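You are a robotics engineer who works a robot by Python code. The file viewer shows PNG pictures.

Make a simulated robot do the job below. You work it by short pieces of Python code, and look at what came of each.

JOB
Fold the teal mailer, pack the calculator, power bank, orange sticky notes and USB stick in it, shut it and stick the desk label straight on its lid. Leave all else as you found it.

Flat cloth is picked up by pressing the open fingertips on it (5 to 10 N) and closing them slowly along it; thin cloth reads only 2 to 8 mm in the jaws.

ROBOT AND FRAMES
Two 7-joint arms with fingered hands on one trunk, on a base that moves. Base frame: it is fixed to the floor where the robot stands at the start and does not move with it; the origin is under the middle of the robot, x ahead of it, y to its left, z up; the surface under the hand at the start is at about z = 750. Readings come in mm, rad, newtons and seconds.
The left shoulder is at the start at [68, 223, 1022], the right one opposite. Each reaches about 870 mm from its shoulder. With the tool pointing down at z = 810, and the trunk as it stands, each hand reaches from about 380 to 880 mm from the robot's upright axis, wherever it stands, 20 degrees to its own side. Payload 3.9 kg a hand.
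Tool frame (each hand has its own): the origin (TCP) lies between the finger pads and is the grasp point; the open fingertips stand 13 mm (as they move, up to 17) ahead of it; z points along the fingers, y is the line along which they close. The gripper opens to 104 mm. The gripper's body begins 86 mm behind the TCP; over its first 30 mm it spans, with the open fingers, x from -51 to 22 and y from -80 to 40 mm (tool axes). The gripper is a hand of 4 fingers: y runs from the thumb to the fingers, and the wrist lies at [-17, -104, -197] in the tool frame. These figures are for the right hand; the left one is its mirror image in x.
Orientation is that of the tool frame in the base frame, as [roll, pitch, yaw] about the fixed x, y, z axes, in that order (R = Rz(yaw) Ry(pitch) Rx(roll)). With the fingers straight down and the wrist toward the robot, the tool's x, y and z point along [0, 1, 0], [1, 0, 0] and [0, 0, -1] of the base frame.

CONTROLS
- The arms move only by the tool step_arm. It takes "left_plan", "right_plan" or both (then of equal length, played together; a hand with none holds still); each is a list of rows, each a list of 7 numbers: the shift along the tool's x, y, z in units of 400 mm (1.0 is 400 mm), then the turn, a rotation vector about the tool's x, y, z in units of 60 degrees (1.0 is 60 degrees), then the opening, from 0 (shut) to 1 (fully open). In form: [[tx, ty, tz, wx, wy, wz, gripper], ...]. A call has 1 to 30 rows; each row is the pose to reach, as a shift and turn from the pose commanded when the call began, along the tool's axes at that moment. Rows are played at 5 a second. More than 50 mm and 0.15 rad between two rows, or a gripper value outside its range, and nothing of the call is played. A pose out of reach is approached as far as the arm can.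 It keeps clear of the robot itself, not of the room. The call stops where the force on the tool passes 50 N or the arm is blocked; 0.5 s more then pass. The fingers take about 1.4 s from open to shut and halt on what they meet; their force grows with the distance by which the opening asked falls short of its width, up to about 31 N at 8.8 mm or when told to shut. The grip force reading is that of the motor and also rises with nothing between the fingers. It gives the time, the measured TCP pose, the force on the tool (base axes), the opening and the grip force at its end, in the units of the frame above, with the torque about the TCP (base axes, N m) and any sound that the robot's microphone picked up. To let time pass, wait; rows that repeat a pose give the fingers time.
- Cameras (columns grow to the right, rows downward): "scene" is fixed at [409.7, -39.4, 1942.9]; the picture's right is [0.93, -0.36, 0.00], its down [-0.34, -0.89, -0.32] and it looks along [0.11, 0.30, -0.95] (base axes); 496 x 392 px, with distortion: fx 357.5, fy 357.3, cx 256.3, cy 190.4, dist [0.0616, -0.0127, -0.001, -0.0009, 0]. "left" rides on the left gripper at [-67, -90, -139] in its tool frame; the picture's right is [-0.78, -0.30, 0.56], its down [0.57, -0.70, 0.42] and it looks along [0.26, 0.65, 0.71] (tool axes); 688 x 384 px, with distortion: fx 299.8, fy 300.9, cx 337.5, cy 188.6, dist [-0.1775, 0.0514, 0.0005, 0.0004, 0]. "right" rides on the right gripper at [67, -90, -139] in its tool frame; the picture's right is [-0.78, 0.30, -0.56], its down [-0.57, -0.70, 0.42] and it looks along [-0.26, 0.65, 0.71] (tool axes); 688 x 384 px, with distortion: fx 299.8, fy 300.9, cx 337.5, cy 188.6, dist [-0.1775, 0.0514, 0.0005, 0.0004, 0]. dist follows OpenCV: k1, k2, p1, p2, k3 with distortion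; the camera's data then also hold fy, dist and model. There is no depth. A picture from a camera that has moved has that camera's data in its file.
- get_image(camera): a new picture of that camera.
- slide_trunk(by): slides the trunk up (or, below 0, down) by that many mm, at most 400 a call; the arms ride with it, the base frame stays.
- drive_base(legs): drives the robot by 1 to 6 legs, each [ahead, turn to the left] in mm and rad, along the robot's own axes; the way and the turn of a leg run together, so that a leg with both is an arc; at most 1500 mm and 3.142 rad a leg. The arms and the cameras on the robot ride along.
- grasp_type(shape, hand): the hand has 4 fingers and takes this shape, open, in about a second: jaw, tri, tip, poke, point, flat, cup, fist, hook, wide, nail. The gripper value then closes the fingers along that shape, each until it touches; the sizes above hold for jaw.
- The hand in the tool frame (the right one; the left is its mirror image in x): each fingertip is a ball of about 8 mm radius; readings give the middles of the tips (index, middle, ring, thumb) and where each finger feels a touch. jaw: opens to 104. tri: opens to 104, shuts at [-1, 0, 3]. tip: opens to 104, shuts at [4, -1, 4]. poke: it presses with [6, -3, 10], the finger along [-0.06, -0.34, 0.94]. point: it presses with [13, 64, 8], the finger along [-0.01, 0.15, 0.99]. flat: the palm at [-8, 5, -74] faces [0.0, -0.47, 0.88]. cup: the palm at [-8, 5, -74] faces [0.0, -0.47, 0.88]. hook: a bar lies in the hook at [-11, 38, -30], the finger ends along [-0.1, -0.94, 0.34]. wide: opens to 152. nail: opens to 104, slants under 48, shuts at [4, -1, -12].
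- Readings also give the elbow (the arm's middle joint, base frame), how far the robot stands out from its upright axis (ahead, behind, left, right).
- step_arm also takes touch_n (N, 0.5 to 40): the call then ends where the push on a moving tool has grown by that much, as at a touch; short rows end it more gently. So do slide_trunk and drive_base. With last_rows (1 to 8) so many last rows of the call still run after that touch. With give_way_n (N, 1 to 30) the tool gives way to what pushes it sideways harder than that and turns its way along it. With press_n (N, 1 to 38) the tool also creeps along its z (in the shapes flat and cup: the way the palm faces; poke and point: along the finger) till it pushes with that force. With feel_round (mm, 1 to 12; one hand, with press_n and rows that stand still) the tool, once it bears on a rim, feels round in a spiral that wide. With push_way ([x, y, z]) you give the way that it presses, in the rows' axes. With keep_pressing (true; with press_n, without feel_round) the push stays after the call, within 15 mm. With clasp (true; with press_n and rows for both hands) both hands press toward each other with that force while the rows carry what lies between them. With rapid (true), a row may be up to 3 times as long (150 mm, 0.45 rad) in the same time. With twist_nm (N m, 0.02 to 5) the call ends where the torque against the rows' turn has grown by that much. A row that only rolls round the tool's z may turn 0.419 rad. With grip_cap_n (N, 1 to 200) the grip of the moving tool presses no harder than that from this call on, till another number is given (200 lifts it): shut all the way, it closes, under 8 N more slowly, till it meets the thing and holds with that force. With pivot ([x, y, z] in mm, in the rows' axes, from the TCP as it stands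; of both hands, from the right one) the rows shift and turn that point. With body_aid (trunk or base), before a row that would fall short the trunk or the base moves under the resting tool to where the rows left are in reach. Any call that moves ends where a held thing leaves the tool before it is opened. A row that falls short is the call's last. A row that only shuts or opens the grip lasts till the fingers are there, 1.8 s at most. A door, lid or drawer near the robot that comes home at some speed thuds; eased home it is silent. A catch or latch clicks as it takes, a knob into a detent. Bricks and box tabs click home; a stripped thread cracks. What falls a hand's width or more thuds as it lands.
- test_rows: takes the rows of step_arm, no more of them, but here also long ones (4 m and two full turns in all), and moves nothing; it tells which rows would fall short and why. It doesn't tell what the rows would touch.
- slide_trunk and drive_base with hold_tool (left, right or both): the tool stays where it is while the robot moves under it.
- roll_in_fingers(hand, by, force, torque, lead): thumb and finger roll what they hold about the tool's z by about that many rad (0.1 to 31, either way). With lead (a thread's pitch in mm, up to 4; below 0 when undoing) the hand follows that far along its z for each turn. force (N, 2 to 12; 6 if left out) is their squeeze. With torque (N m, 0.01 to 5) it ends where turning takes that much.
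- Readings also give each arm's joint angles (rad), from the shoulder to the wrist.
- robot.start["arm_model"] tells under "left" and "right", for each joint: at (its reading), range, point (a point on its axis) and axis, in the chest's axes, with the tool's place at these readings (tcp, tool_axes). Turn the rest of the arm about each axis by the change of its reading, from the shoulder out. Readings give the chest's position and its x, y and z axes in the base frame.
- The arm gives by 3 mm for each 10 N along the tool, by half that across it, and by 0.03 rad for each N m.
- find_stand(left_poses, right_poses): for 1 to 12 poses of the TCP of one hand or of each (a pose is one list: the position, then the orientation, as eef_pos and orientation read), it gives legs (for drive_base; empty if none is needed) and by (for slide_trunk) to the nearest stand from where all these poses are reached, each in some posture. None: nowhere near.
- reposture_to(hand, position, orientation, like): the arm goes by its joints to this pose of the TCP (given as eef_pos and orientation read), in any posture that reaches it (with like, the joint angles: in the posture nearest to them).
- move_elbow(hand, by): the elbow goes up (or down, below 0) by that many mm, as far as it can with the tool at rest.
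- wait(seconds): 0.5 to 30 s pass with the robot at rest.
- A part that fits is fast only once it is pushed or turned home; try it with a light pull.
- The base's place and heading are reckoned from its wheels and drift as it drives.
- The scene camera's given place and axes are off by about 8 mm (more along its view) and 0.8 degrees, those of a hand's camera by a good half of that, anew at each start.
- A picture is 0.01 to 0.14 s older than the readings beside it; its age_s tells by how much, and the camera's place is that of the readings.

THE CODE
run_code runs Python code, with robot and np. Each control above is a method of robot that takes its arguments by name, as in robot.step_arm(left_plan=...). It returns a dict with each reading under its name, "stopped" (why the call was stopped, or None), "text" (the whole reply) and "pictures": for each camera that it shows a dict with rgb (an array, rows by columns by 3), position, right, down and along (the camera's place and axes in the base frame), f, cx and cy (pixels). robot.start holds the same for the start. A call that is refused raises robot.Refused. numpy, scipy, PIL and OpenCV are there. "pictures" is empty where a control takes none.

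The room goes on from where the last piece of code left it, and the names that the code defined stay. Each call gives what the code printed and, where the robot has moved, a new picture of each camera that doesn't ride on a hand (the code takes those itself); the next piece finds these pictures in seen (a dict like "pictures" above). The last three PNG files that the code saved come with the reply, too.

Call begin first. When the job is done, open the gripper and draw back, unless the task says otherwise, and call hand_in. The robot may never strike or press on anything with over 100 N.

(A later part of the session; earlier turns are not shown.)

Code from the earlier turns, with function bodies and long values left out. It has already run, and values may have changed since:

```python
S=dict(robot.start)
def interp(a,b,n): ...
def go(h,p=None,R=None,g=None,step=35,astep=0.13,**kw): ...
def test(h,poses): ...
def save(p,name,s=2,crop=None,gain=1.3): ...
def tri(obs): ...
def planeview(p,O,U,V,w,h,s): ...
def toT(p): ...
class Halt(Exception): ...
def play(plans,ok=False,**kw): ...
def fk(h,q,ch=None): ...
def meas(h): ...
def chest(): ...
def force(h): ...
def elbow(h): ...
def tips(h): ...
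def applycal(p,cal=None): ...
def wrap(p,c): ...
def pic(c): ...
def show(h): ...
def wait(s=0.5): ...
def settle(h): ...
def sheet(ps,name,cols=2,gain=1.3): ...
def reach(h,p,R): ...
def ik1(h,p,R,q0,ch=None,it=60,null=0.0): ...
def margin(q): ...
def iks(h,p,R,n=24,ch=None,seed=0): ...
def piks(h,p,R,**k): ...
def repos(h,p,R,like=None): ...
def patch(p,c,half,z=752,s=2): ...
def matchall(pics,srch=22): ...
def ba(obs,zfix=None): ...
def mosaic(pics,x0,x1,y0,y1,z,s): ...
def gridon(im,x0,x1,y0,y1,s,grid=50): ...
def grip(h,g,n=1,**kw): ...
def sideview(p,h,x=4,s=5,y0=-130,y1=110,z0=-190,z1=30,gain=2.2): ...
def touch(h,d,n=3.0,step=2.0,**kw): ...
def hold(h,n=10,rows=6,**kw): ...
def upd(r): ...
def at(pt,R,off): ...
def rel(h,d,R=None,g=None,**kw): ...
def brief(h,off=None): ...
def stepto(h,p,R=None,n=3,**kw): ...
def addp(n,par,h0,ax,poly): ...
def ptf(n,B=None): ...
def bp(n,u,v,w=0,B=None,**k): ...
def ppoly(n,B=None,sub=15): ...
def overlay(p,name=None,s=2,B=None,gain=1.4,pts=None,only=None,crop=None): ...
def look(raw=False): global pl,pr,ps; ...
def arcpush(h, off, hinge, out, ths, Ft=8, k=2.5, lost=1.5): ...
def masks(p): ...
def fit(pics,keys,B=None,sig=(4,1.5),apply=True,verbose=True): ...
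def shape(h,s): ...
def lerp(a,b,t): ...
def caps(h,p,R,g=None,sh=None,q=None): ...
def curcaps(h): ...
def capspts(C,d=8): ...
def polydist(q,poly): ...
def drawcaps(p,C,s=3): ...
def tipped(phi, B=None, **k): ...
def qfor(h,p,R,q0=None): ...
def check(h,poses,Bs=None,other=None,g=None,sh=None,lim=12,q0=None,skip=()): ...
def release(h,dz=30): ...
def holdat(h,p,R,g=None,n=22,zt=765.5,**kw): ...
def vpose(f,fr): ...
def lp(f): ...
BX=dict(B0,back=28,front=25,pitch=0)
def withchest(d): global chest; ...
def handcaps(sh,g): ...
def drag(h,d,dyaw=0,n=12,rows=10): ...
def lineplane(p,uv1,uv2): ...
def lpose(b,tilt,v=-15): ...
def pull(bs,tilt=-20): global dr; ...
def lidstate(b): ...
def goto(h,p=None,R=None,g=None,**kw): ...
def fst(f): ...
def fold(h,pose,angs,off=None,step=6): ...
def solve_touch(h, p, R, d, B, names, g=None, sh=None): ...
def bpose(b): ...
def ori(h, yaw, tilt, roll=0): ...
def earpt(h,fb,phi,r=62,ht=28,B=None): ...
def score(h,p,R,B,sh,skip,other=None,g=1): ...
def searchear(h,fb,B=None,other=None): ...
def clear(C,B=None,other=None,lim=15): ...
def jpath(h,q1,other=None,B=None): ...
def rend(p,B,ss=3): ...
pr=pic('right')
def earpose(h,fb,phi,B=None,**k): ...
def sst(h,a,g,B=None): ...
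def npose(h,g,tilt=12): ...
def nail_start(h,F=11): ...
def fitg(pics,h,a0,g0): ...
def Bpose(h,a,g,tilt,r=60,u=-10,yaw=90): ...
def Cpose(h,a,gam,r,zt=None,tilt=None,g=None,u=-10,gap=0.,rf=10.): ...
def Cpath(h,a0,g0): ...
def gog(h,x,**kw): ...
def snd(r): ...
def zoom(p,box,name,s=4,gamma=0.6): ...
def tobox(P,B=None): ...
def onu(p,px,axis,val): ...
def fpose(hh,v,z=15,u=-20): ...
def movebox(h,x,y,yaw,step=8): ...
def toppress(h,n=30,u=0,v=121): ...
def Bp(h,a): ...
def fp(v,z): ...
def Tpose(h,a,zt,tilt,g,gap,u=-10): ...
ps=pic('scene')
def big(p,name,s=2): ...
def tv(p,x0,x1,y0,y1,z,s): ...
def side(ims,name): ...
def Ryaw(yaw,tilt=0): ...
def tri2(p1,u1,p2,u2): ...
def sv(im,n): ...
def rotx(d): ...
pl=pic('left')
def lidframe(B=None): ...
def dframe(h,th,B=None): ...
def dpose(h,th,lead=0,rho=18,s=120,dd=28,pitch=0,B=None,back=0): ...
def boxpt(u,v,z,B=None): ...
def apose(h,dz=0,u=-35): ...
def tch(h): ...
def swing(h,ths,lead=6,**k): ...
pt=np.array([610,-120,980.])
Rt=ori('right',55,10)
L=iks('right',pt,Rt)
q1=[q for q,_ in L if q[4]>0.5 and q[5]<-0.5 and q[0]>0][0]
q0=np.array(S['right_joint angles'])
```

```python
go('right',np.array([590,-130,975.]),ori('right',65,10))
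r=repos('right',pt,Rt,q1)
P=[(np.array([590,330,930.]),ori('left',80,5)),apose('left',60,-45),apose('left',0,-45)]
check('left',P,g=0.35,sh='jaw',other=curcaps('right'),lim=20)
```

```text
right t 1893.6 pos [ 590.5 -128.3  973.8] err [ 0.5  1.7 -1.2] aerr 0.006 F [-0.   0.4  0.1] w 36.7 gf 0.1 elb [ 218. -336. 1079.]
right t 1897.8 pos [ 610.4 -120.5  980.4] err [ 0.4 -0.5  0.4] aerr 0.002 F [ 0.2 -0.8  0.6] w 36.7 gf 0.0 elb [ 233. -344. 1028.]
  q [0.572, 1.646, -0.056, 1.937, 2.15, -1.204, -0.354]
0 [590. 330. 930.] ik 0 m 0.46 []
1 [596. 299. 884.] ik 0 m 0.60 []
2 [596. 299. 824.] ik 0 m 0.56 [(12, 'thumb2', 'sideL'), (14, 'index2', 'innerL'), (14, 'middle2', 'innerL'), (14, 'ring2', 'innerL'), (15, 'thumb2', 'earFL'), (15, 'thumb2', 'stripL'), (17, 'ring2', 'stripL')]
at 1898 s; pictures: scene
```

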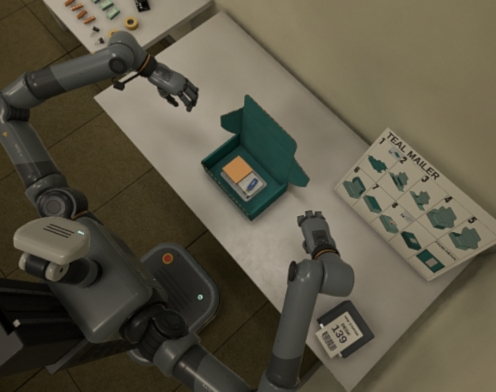

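```python
go('left',*P[0],g=0.35); go('left',*P[1],g=0.35); go('left',*P[2],g=0.35,step=12)
grip('left',0,4,grip_cap_n=10); print(tch('left'))
ths=[0,0,0,0,0,30,60,90,98]
P=[(np.array([660,-50,1040.]),ori('right',15,0)),dpose('right',0,back=75,pitch=8),dpose('right',0,back=45,pitch=8),dpose('right',0,pitch=8),dpose('right',0,pitch=8)]+[dpose('right',t,lead=3,pitch=8) for t in ths[5:]]
check('right',P,Bs=[dict(BX,dustR=t) for t in ths],g=0.05,sh='jaw',other=curcaps('left'),lim=10)
for p_,R_ in P[:3]: go('right',p_,R_,g=0.4)
look()
```

```text
left t 1898.9 pos [588.5 331.4 929.9] err [-1.5  1.4 -0.1] aerr 0.003 F [-0.4 -0.2 -0.4] w 34.9 gf 0.0 elb [ 280.  623. 1099.]
left t 1899.8 pos [594.8 298.5 883.8] err [-0.8 -0.7 -0.2] aerr 0.003 F [ 0.   0.6 -0.5] w 34.8 gf 0.0 elb [ 320.  603. 1094.]
left t 1901.2 pos [595.7 299.5 824.7] err [0.1 0.4 0.7] aerr 0.005 F [-0.   0.5 -0.2] w 34.8 gf 0.0 elb [ 326.  603. 1075.]
left t 1903.3 pos [595.9 299.1 824.8] err [ 0.2 -0.1  0.8] aerr 0.005 F [-0.4 -2.4  1.1] w 3.9 gf 10.5 elb [ 329.  602. 1077.]
['left_touch: [[-8.2, 4.1, 3.4], [11.3, 3.2, 4.4], [30.9, 3.8, 0.8], [-0.1, -5.7, 3.6]]']
0 [ 660.  -50. 1040.] ik 0 m 0.51 []
1 [ 749.   13. 1021.] ik 0 m 0.52 []
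2 [743.  22. 993.] ik 0 m 0.60 []
3 [734.  36. 951.] ik 0 m 0.69 [(0, 'index2', 'dustR'), (0, 'middle2', 'dustR'), (0, 'ring2', 'dustR'), (2, 'thumb2', 'dustR'), (10, 'thumb1', 'dustR')]
4 [734.  36. 951.] ik 0 m 0.70 [(0, 'index2', 'dustR'), (0, 'middle2', 'dustR'), (0, 'ring2', 'dustR'), (2, 'thumb2', 'dustR'), (10, 'thumb1', 'dustR')]
5 [720.  39. 952.] ik 0 m 0.55 [(-1, 'ring2', 'dustR'), (0, 'index2', 'dustR'), (0, 'middle2', 'dustR'), (2, 'thumb2', 'dustR'), (10, 'thumb1', 'dustR')]
6 [709.  50. 953.] ik 0 m 0.34 [(-1, 'ring2', 'dustR'), (0, 'middle2', 'dustR'), (1, 'index2', 'dustR'), (1, 'thumb2', 'dustR'), (9, 'thumb1', 'dustR')]
7 [706.  64. 953.] ik 0 m 0.23 [(0, 'ring2', 'dustR'), (1, 'index2', 'dustR'), (1, 'middle2', 'dustR'), (1, 'thumb2', 'dustR'), (9, 'thumb1', 'dustR')]
8 [706.  68. 953.] ik 0 m 0.17 [(0, 'ring2', 'dustR'), (0, 'thumb2', 'dustR'), (1, 'middle2', 'dustR'), (2, 'index2', 'dustR'), (9, 'thumb1', 'dustR')]
right t 1905.0 pos [ 661.6  -49.  1040.8] err [1.6 1.  0.8] aerr 0.007 F [-0.5 -0.1  0. ] w 40.6 gf 0.1 elb [ 346. -294. 1044.]
right t 1906.4 pos [ 750.7   12.4 1021.4] err [ 2.1 -0.3  0.2] aerr 0.002 F [ 0.5 -0.1 -0.6] w 41.1 gf 0.0 elb [ 423. -214. 1038.]
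right t 1907.0 pos [741.6  21.8 992.5] err [-1.  -0.1 -0.7] aerr 0.002 F [ 0.5 -0.1  0.6] w 41.1 gf 0.1 elb [ 416. -225. 1025.]
at 1907 s; pictures: scene, a.png, b.png, c.png
```

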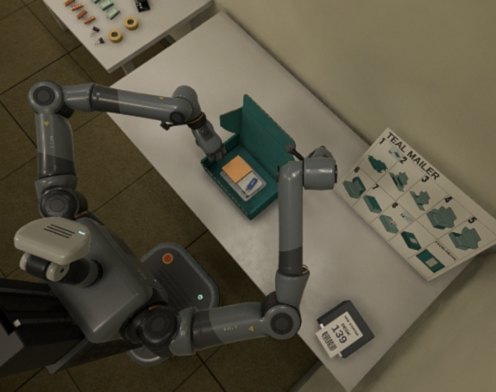

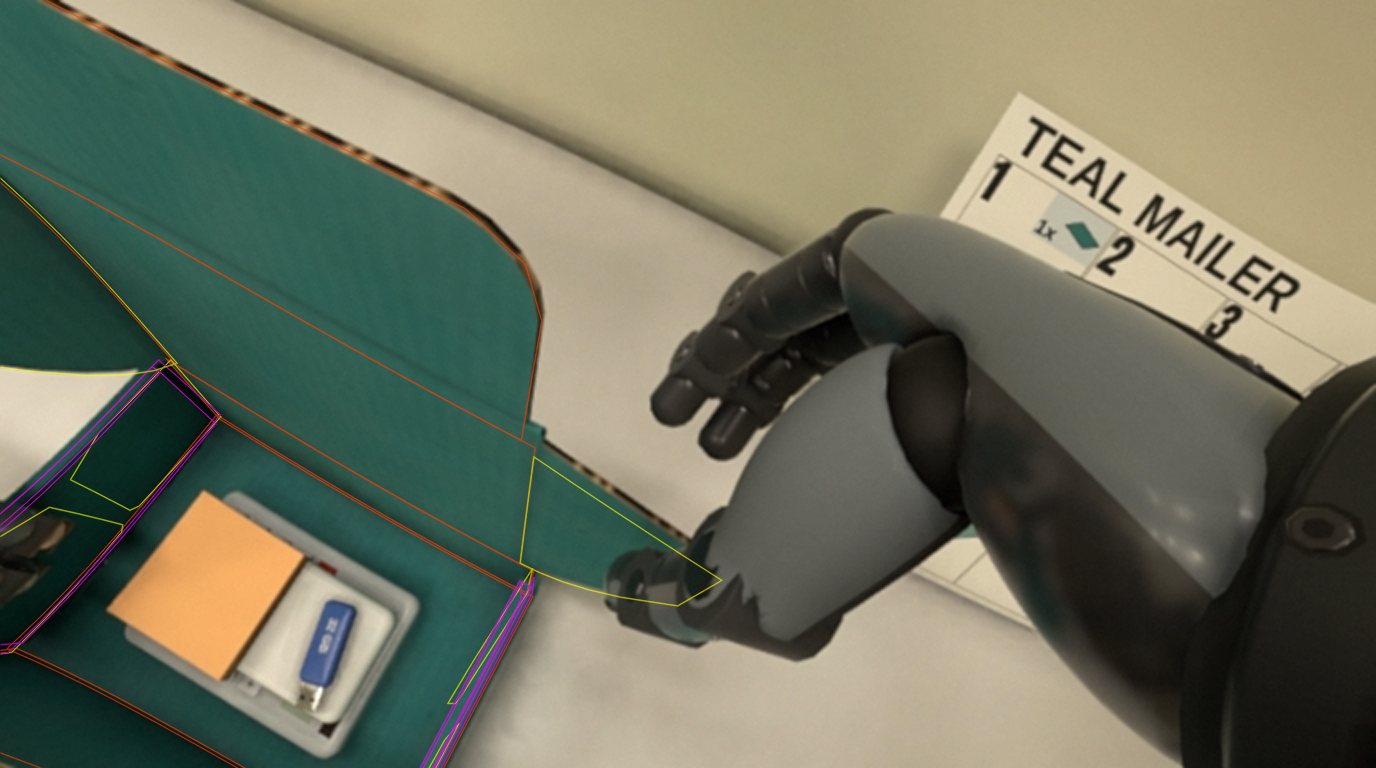

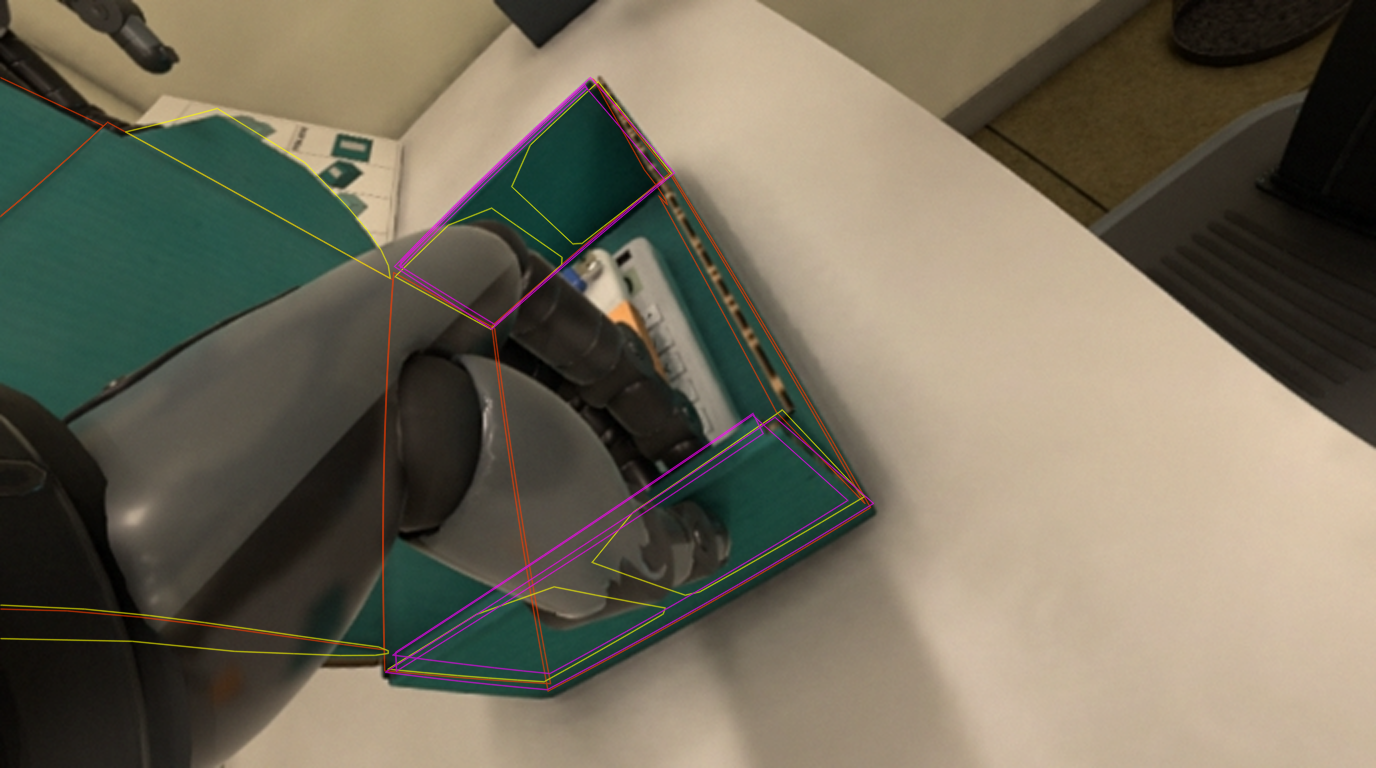

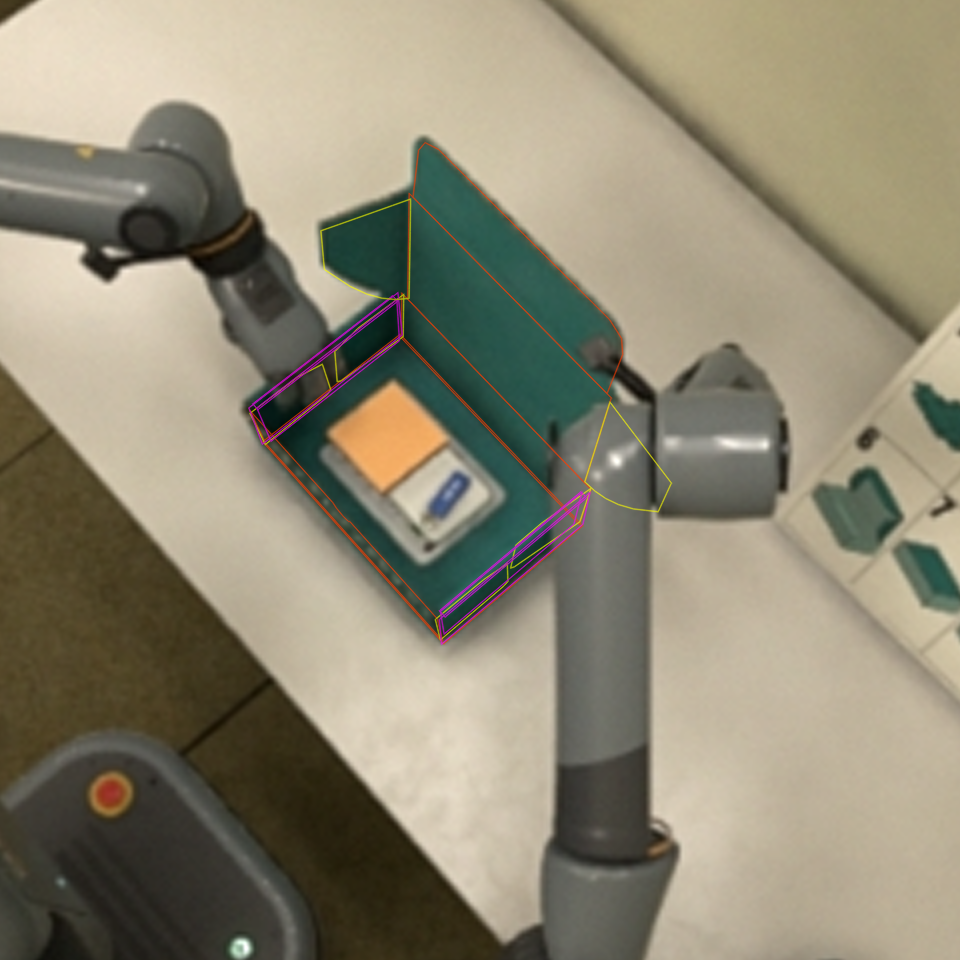

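```python
fit([pl,pr,ps],['x','y','yaw','lid','tuck','dustL'])
go('right',*dpose('right',0,pitch=8,back=40),g=0.4,step=10)
go('right',*dpose('right',0,pitch=8),g=0.4,step=10)
grip('right',0,4,grip_cap_n=18)
print(tch('right'),force('left'),force('right'))
swing('right',[15,30,45,60,75,88,98],lead=3)
BX['dustR']=100
look()
```

```text
{'x': np.float64(641.3), 'y': np.float64(179.4), 'yaw': np.float64(-0.4), 'lid': np.float64(-0.8), 'tuck': np.float64(1.5), 'dustL': np.float64(62.5)} sens [ 5.8  4.5  3.  20.2  7.2  1.7]
right t 1907.7 pos [745.9  26.5 987.3] err [ 0.9  1.9 -1. ] aerr 0.006 F [0.1 1.4 0.2] w 41.1 gf 0.2 elb [ 420. -217. 1025.]
right t 1909.0 pos [736.6  38.4 951.9] err [0.3 1.5 0.7] aerr 0.006 F [-0.2  0.3 -0.7] w 41.1 gf 0.0 elb [ 419. -229. 1006.]
right t 1911.9 pos [736.3  38.1 951.7] err [-0.1  1.2  0.5] aerr 0.008 F [-0.6  0.7 -0.4] w 0.0 gf 17.8 elb [ 419. -229. 1006.]
['right_touch: [[6.5, -0.4, 4.1], [-10.0, -0.4, 5.0], [-28.8, -2.5, 1.4], [0.1, -4.5, 1.8]]'] [-0.5   0.94  0.6 ] [-0.61  0.65 -0.4 ]
right t 1913.5 pos [729.2  36.8 952.4] err [ 0.  -1.1  0.6] aerr 0.002 F [-0.7 -0.6 -1.3] w 0.0 gf 18.1 elb [ 412. -238. 1008.]
   th 15 torque [0.0, -0.08, 0.14] other F [-0.26 -0.12  0.9 ] ['right_touch: [[6.9, -1.4, 4.1], [-11.2, -1.1, 5.1], [-30.5, -2.2, 0.8], [-0.3, -4.1, 1.8]]']
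right t 1914.7 pos [722.   40.4 953.1] err [-0.4 -0.3  0.7] aerr 0.007 F [ 1.1 -2.1 -0.2] w 0.0 gf 17.9 elb [ 413. -228. 1014.]
   th 30 torque [0.03, -0.08, 0.09] other F [0.82 1.62 0.5 ] ['right_touch: [[7.4, -1.5, 4.1], [-11.1, -1.3, 5.1], [-31.0, -2.0, 0.8], [-0.1, -4.9, 2.2]]']
right t 1916.1 pos [716.6  44.8 952.6] err [-0.1 -0.4 -0.3] aerr 0.010 F [ 1.3 -1.4 -1.8] w 0.0 gf 17.4 elb [ 428. -213. 1020.]
   th 45 torque [0.04, -0.06, 0.06] other F [-0.97  1.11 -0.3 ] ['right_touch: [[6.6, -0.8, 3.4], [-10.5, -1.3, 5.3], [-30.0, -2.4, 1.2], [-0.3, -3.8, 2.2]]']
right t 1917.6 pos [713.4  50.9 952.8] err [ 1.1 -0.1 -0.5] aerr 0.006 F [ 0.3 -1.2 -1.4] w 0.0 gf 18.3 elb [ 429. -198. 1056.]
   th 60 torque [-0.04, -0.07, 0.06] other F [-1.51  1.95  1.1 ] ['right_touch: [[7.0, -1.7, 4.3], [-11.0, -0.4, 5.0], [-28.7, -3.4, 1.2], [-0.2, -3.8, 1.3]]']
right t 1919.1 pos [709.2  57.9 953.6] err [-0.3  0.1  0.1] aerr 0.005 F [ 0.9 -2.5 -1.4] w 0.0 gf 18.0 elb [ 432. -168. 1092.]
   th 75 torque [-0.03, -0.1, 0.08] other F [-0.8   2.43  1.8 ] ['right_touch: [[7.5, -0.3, 5.8], [-11.1, -0.9, 4.7], [-28.8, -3.6, 0.7], [-0.6, -3.9, 1.8]]']
right t 1920.3 pos [708.3  64.7 954.2] err [-0.3  0.7  0.6] aerr 0.004 F [ 1.5 -2.5 -1.3] w 0.0 gf 18.0 elb [ 430. -137. 1116.]
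   th 88 torque [-0.04, -0.08, 0.06] other F [0.12 1.45 1.2 ] ['right_touch: [[6.8, 0.2, 5.0], [-11.1, -0.9, 4.3], [-28.9, -3.0, 1.1], [-1.1, -4.3, 1.7]]']
right t 1921.3 pos [709.5  69.6 954.3] err [0.6 0.7 0.7] aerr 0.007 F [ 0.5 -3.1 -1.5] w 0.0 gf 17.8 elb [ 437. -106. 1130.]
   th 98 torque [-0.07, -0.09, 0.04] other F [-0.85  2.88  1.7 ] ['right_touch: [[7.1, 0.5, 4.7], [-10.1, -1.0, 4.9], [-28.9, -3.0, 0.7], [0.5, -4.6, 2.3]]']
at 1921 s; pictures: scene, a.png, b.png, c.png
```

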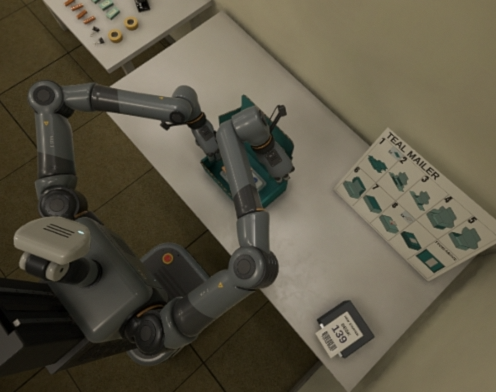

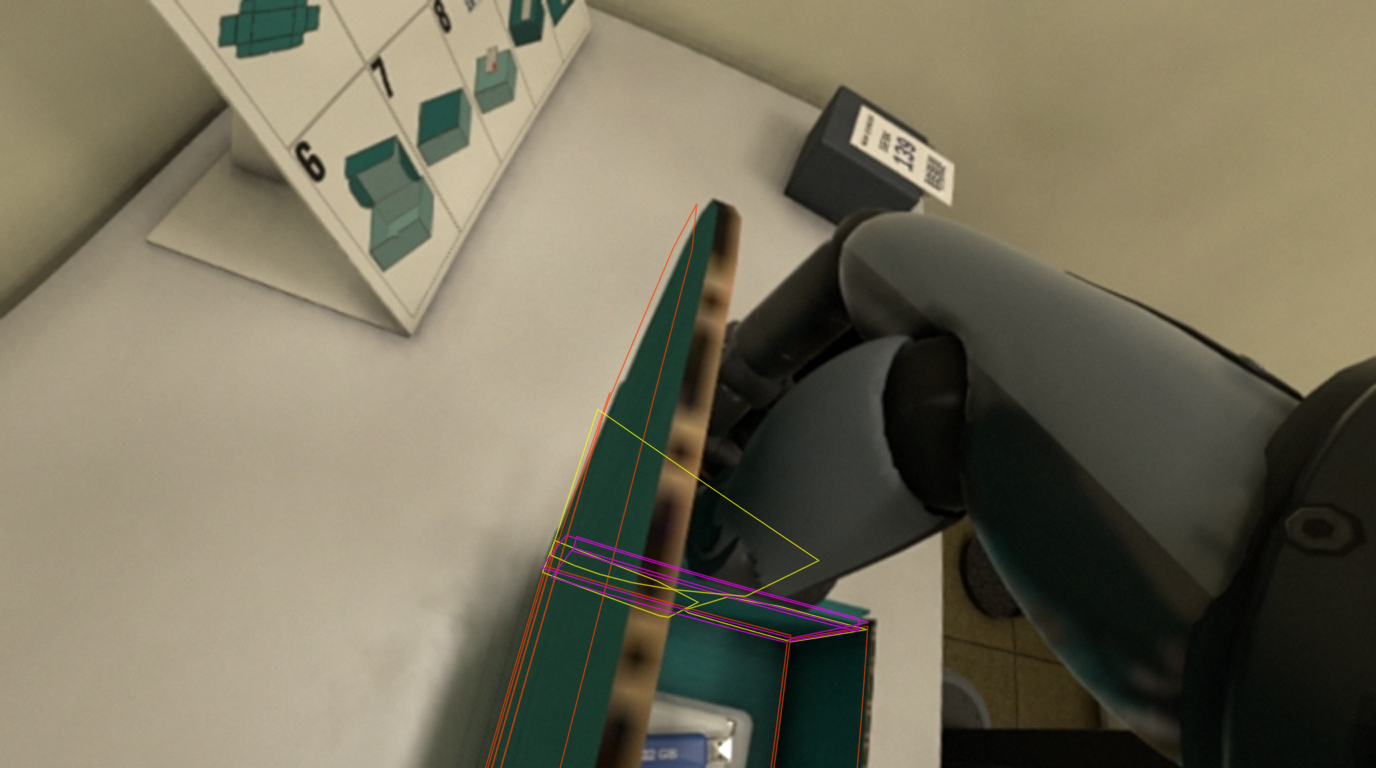

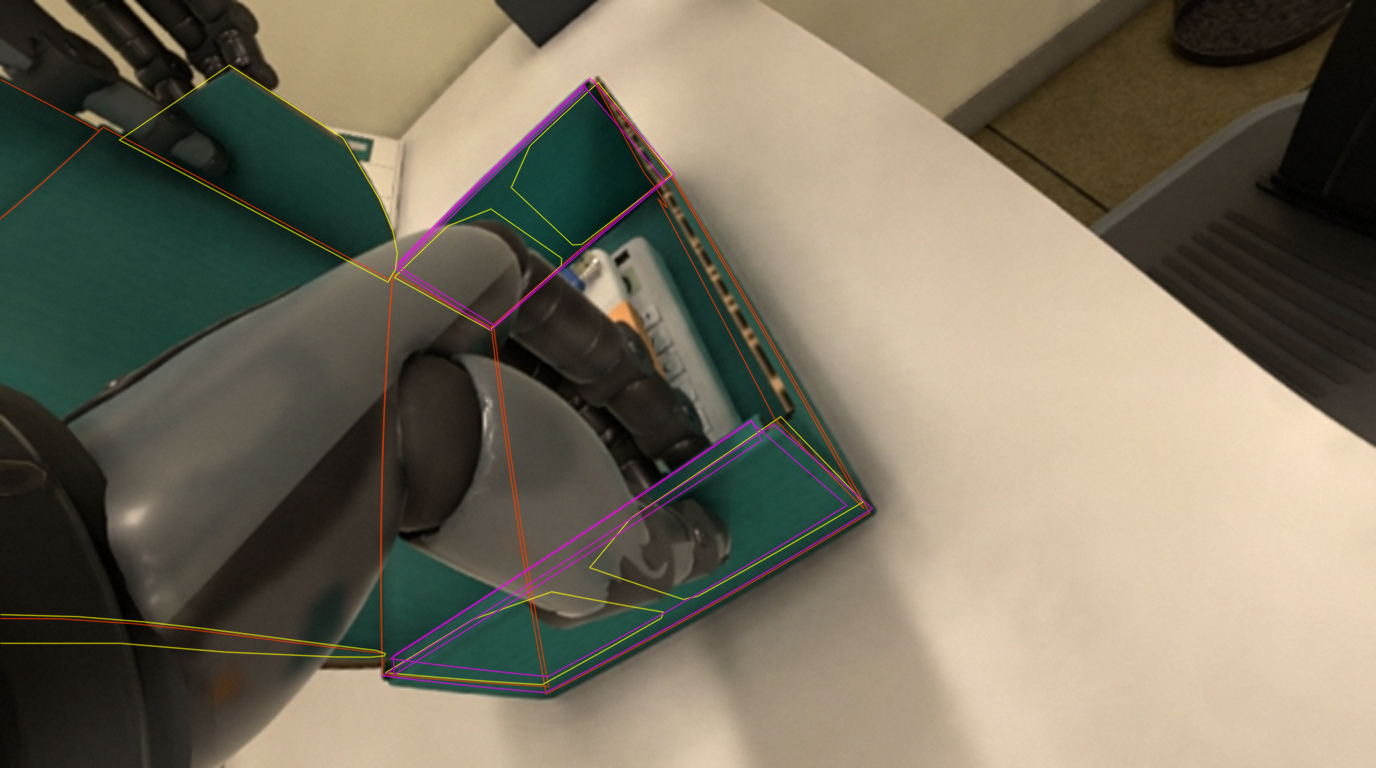

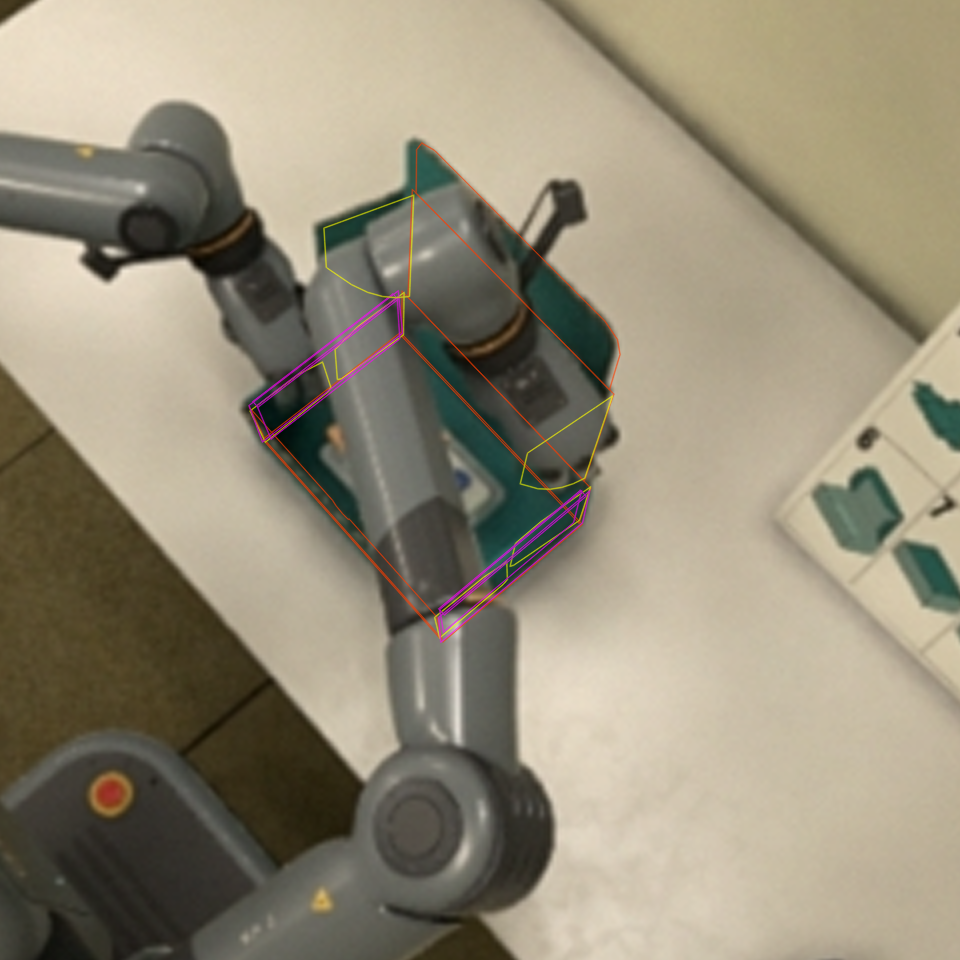

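```python
for t in [88,78,68]:
    go('right',*dpose('right',t,pitch=8),step=8,astep=0.08)
grip('right',0.3,3)
go('right',*dpose('right',68,pitch=8,back=50),step=12)
go('right',*dpose('right',40,pitch=8,back=95),step=25)
go('right',np.array([690,20,1110.]),ori('right',0,0),step=30)
BX['dustR']=62
look(); fit([pl,pr,ps],['lid','tuck','dustL','dustR'])
def tpose(th,pitch,v=-25,dd=60,back=0,yaw=0,B=None):
    H,es,ey,nin=lidframe(B); t=np.radians(th); p=np.radians(pitch)
    z=-(np.cos(p)*es+np.sin(p)*nin); y=-np.cos(p)*nin+np.sin(p)*es
    R=np.stack([np.cross(y,z),y,z],1)
    return H+159*es+v*ey+dd*(np.cos(t)*es+np.sin(t)*nin)-(back+3)*z,R
TS=[(0,0),(0,15),(5,35),(20,52),(40,64),(60,72),(80,76),(100,80)]
for dx,dz in [(0,0),(-80,0),(-80,80)]:
    withchest(np.array([dx,0,dz*1.])); print('==',dx,dz)
    check('right',[tpose(0,0,back=45)]+[tpose(*a) for a in TS],Bs=[BX]+[dict(BX,tuck=a[0]) for a in TS],g=0.05,sh='jaw',other=curcaps('left'),lim=-1 if dx else 8)
withchest(np.zeros(3))
look()
```

```text
right t 1922.3 pos [709.1  62.7 954.2] err [ 0.5 -1.3  0.6] aerr 0.006 F [ 1.2 -1.6 -2.1] w 0.0 gf 18.5 elb [ 407. -125. 1162.]
right t 1923.2 pos [708.1  59.  953.3] err [-1.1 -0.1 -0.2] aerr 0.008 F [-0.1 -1.8 -2.4] w 0.0 gf 18.0 elb [ 402. -152. 1160.]
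right t 1924.3 pos [710.2  53.2 953.9] err [-0.4 -1.4  0.5] aerr 0.009 F [ 0.5 -1.5 -1.9] w 0.0 gf 18.0 elb [ 394. -171. 1158.]
right t 1926.0 pos [709.8  54.2 953.9] err [-0.7 -0.3  0.5] aerr 0.007 F [ 0.6  0.1 -0.7] w 30.5 gf 0.2 elb [ 396. -172. 1158.]
right t 1928.0 pos [ 703.    42.1 1001.7] err [ 0.  -0.3  0.4] aerr 0.007 F [ 0.   0.  -0.1] w 30.4 gf 0.1 elb [ 381. -175. 1176.]
right t 1929.3 pos [ 717.1   13.6 1044.1] err [-0.2  0.9  1.5] aerr 0.002 F [ 0.7 -1.   0.2] w 30.4 gf 0.0 elb [ 358. -216. 1162.]
right t 1930.8 pos [ 688.8   20.3 1111.5] err [-1.2  0.3  1.5] aerr 0.008 F [-0.5 -0.2 -0.2] w 30.4 gf 0.0 elb [ 347. -219. 1176.]
{'lid': np.float64(0.2), 'tuck': np.float64(0.3), 'dustL': np.float64(61.9), 'dustR': np.float64(65.3)} sens [17.7  6.3  1.6  2. ]
== 0 0
0 [ 745.  154. 1098.] ik 0 m 0.51 []
1 [ 742.  154. 1053.] ik 0 m 0.56 [(1, 'index2', 'tuck'), (1, 'middle2', 'tuck'), (1, 'ring2', 'tuck'), (2, 'thumb2', 'tuck')]
2 [ 741.  154. 1053.] ik 0 m 0.70 [(0, 'ring2', 'tuck'), (1, 'index2', 'tuck'), (1, 'middle2', 'tuck'), (1, 'thumb2', 'tuck')]
3 [ 735.  154. 1053.] ik 0 m 0.59 [(-2, 'ring2', 'tuck'), (0, 'index2', 'tuck'), (0, 'middle2', 'tuck'), (0, 'thumb2', 'tuck'), (7, 'ring1', 'tuck'), (8, 'index1', 'tuck'), (8, 'middle1', 'tuck')]
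4 [ 719.  154. 1050.] ik 0 m 0.44 [(-2, 'ring2', 'tuck'), (0, 'index2', 'tuck'), (0, 'middle2', 'tuck'), (0, 'thumb2', 'tuck'), (7, 'ring1', 'tuck'), (8, 'index1', 'tuck'), (8, 'middle1', 'tuck')]
5 [ 699.  154. 1040.] ik 0 m 0.38 [(-1, 'ring2', 'tuck'), (0, 'thumb2', 'tuck'), (1, 'index2', 'tuck'), (1, 'middle2', 'tuck')]
6 [ 685.  154. 1025.] ik 0 m 0.38 [(1, 'index2', 'tuck'), (1, 'middle2', 'tuck'), (1, 'ring2', 'tuck'), (1, 'thumb2', 'tuck')]
7 [ 676.  154. 1006.] ik 0 m 0.41 [(1, 'index2', 'tuck'), (1, 'middle2', 'tuck'), (1, 'thumb2', 'tuck'), (2, 'ring2', 'tuck')]
8 [675. 154. 985.] ik 0 m 0.47 [(-1, 'thumb2', 'tuck'), (1, 'index2', 'tuck'), (1, 'middle2', 'tuck'), (2, 'ring2', 'tuck'), (6, 'thumb1', 'tuck')]
== -80 0
0 [ 745.  154. 1098.] ik 28 m 0.03 []
1 [ 742.  154. 1053.] ik 0 m 0.16 []
2 [ 741.  154. 1053.] ik 937 m 0.00 []
3 [ 735.  154. 1053.] ik 437 m 0.00 [(-2, 'ring2', 'tuck')]
4 [ 719.  154. 1050.] ik 388 m 0.00 [(-2, 'ring2', 'tuck')]
5 [ 699.  154. 1040.] ik 321 m 0.00 []
6 [ 685.  154. 1025.] ik 275 m 0.00 []
7 [ 676.  154. 1006.] ik 248 m 0.00 []
8 [675. 154. 985.] ik 229 m 0.00 []
== -80 80
0 [ 745.  154. 1098.] ik 0 m 0.65 []
1 [ 742.  154. 1053.] ik 0 m 0.69 []
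2 [ 741.  154. 1053.] ik 0 m 0.83 []
3 [ 735.  154. 1053.] ik 0 m 0.85 [(-2, 'ring2', 'tuck')]
4 [ 719.  154. 1050.] ik 0 m 0.73 [(-2, 'ring2', 'tuck')]
5 [ 699.  154. 1040.] ik 0 m 0.69 []
6 [ 685.  154. 1025.] ik 0 m 0.67 []
7 [ 676.  154. 1006.] ik 0 m 0.69 []
8 [675. 154. 985.] ik 0 m 0.74 []
at 1931 s; pictures: scene, a.png, b.png, c.png
```

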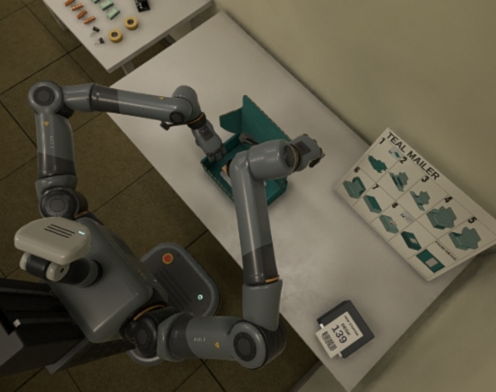

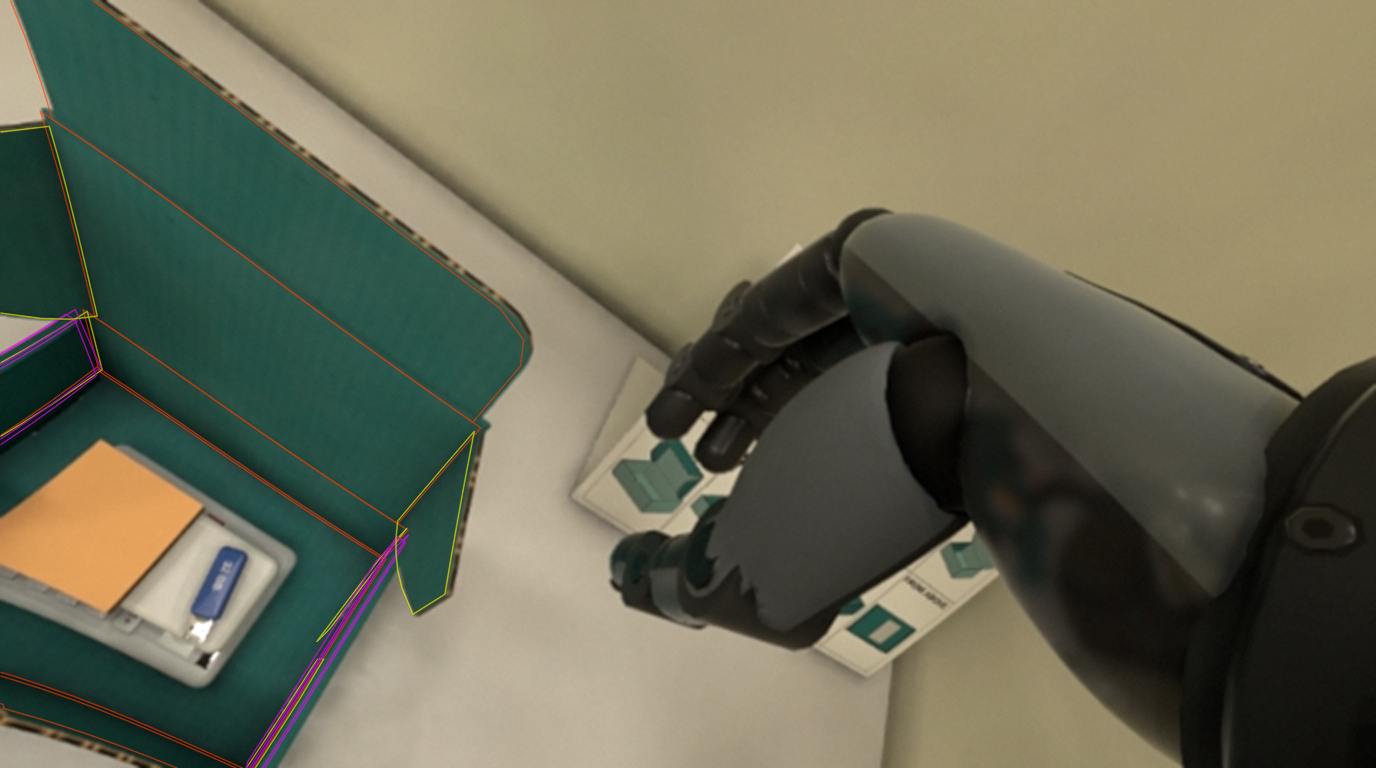

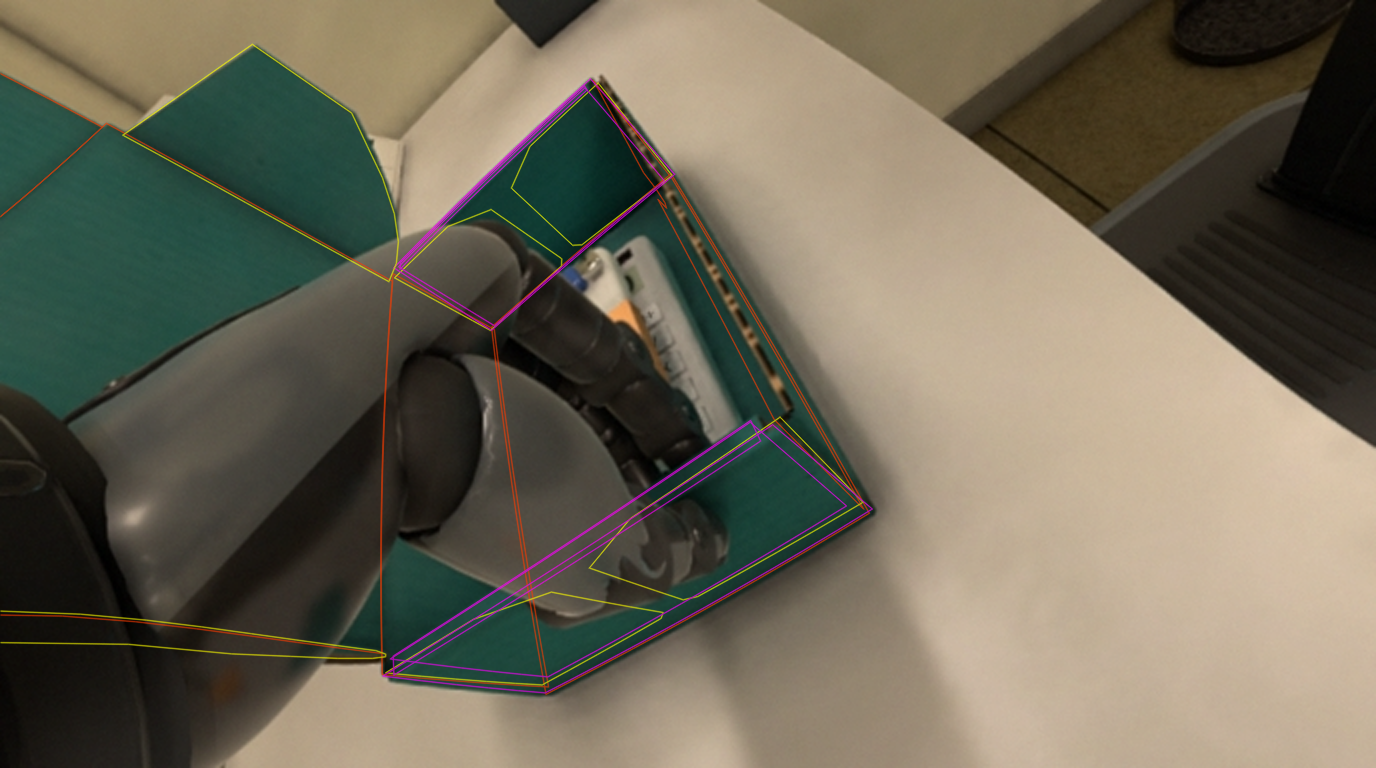

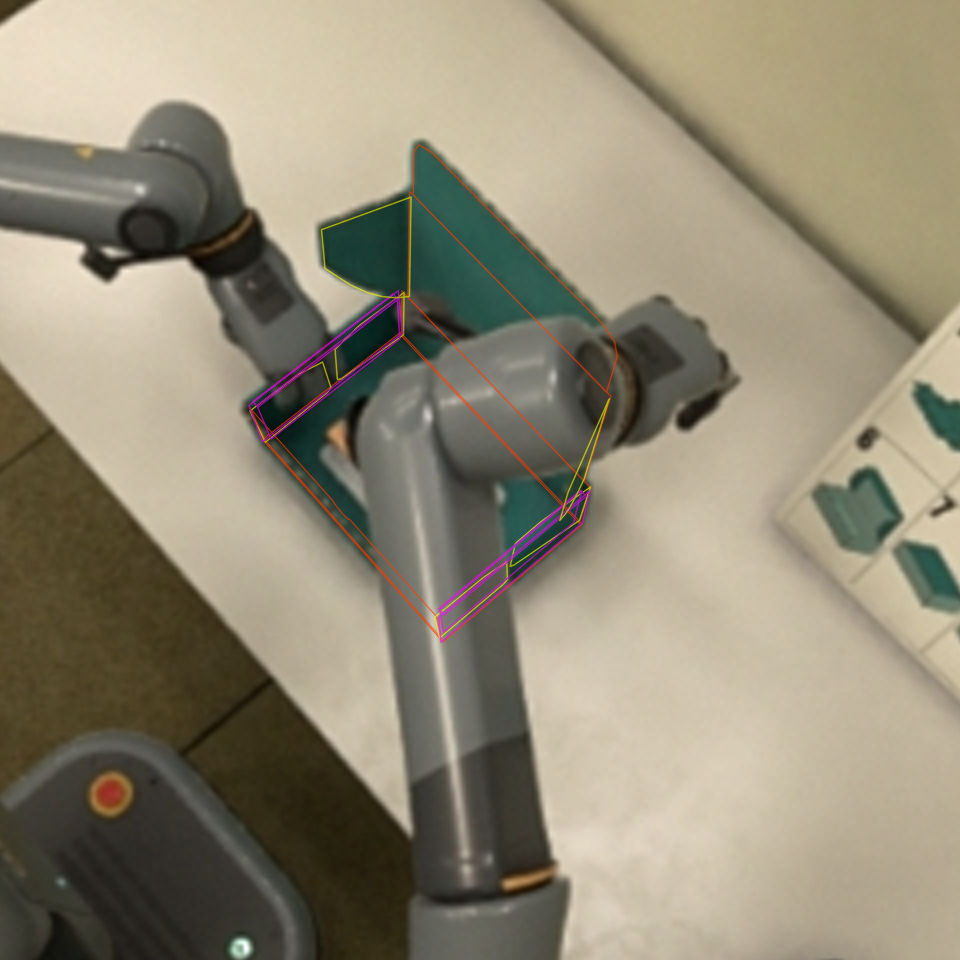

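```python
go('right',*tpose(0,5,back=60),g=0.4)
go('right',*tpose(0,5,back=25),g=0.4,step=12)
go('right',*tpose(0,5,dd=58),g=0.4,step=8)
grip('right',0,4,grip_cap_n=22); print(tch('right'))
for a in [(3,20),(12,38),(25,54),(40,64)]:
    go('right',*tpose(*a,dd=58),step=6,astep=0.06)
    print('  ',a,S['right_ft_torque'],force('left'),tch('right'))
BX['tuck']=40
look()
```

```text
right t 1932.3 pos [ 740.5  153.5 1111.3] err [ 0.4 -0.3 -1.8] aerr 0.004 F [-0.9 -0.4  0.1] w 39.8 gf 0.0 elb [ 400.  -98. 1188.]
right t 1933.2 pos [ 740.9  152.8 1077. ] err [ 0.  -1.  -1.1] aerr 0.004 F [ 0.5  0.1 -0.4] w 39.8 gf 0.0 elb [ 404. -118. 1173.]
right t 1934.4 pos [ 741.7  154.2 1050.7] err [ 0.4  0.4 -0.5] aerr 0.004 F [ 0.2 -1.1 -0.8] w 39.8 gf 0.0 elb [ 408. -123. 1173.]
right t 1937.0 pos [ 741.7  154.6 1050.7] err [ 0.4  0.8 -0.5] aerr 0.006 F [ 0.5  0.1 -0.3] w 0.0 gf 22.0 elb [ 408. -123. 1173.]
['right_touch: [[6.9, -2.6, 4.0], [-11.0, -3.1, 2.7], [-30.1, -3.3, -0.1], [0.3, -5.7, 3.2]]']
right t 1938.4 pos [ 737.4  153.8 1051.5] err [-0.1 -0.   0.3] aerr 0.005 F [-0.8  1.1  2.8] w 0.0 gf 22.2 elb [ 392. -158. 1177.]
   (3, 20) [-0.05, 0.2, 0.03] [ 1.02 -0.7   0.8 ] ['right_touch: [[7.3, -3.0, 3.1], [-11.7, -2.6, 2.2], [-30.0, -2.5, -1.4], [0.5, -6.3, 3.3]]']
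right t 1940.2 pos [ 726.5  155.2 1050.4] err [-1.1  1.3  0.2] aerr 0.011 F [-1.9  1.2  0.2] w 0.0 gf 21.7 elb [ 386. -184. 1167.]
   (12, 38) [-0.13, 0.35, 0.0] [0.77 0.35 0.3 ] ['right_touch: [[8.3, 3.8, -13.8], [-11.0, -2.7, 0.9], [-29.9, -2.6, -0.6], [0.0, -6.4, 3.0]]']
right t 1941.6 pos [ 713.1  154.2 1045.5] err [-1.2  0.3 -0.8] aerr 0.014 F [-1.7  1.1 -1.2] w 0.0 gf 21.9 elb [ 388. -188. 1156.]
   (25, 54) [-0.11, 0.39, -0.03] [ 0.76 -1.67  0.8 ] ['right_touch: [[7.9, 3.2, -13.5], [-12.0, -2.2, 0.7], [-30.0, -1.3, -1.5], [-1.0, -6.9, 3.1]]']
right t 1942.6 pos [ 699.5  154.8 1039.2] err [-1.1  0.8  0.6] aerr 0.008 F [-2.4  0.2  0.1] w 0.0 gf 21.9 elb [ 399. -187. 1143.]
   (40, 64) [-0.14, 0.33, 0.02] [ 1.76 -1.3   0.6 ] ['right_touch: [[7.7, 2.9, -14.8], [-10.9, -1.5, 2.2], [-29.9, -1.4, -0.5], [-0.5, -5.8, 4.2]]']
at 1943 s; pictures: scene, a.png, b.png, c.png
```

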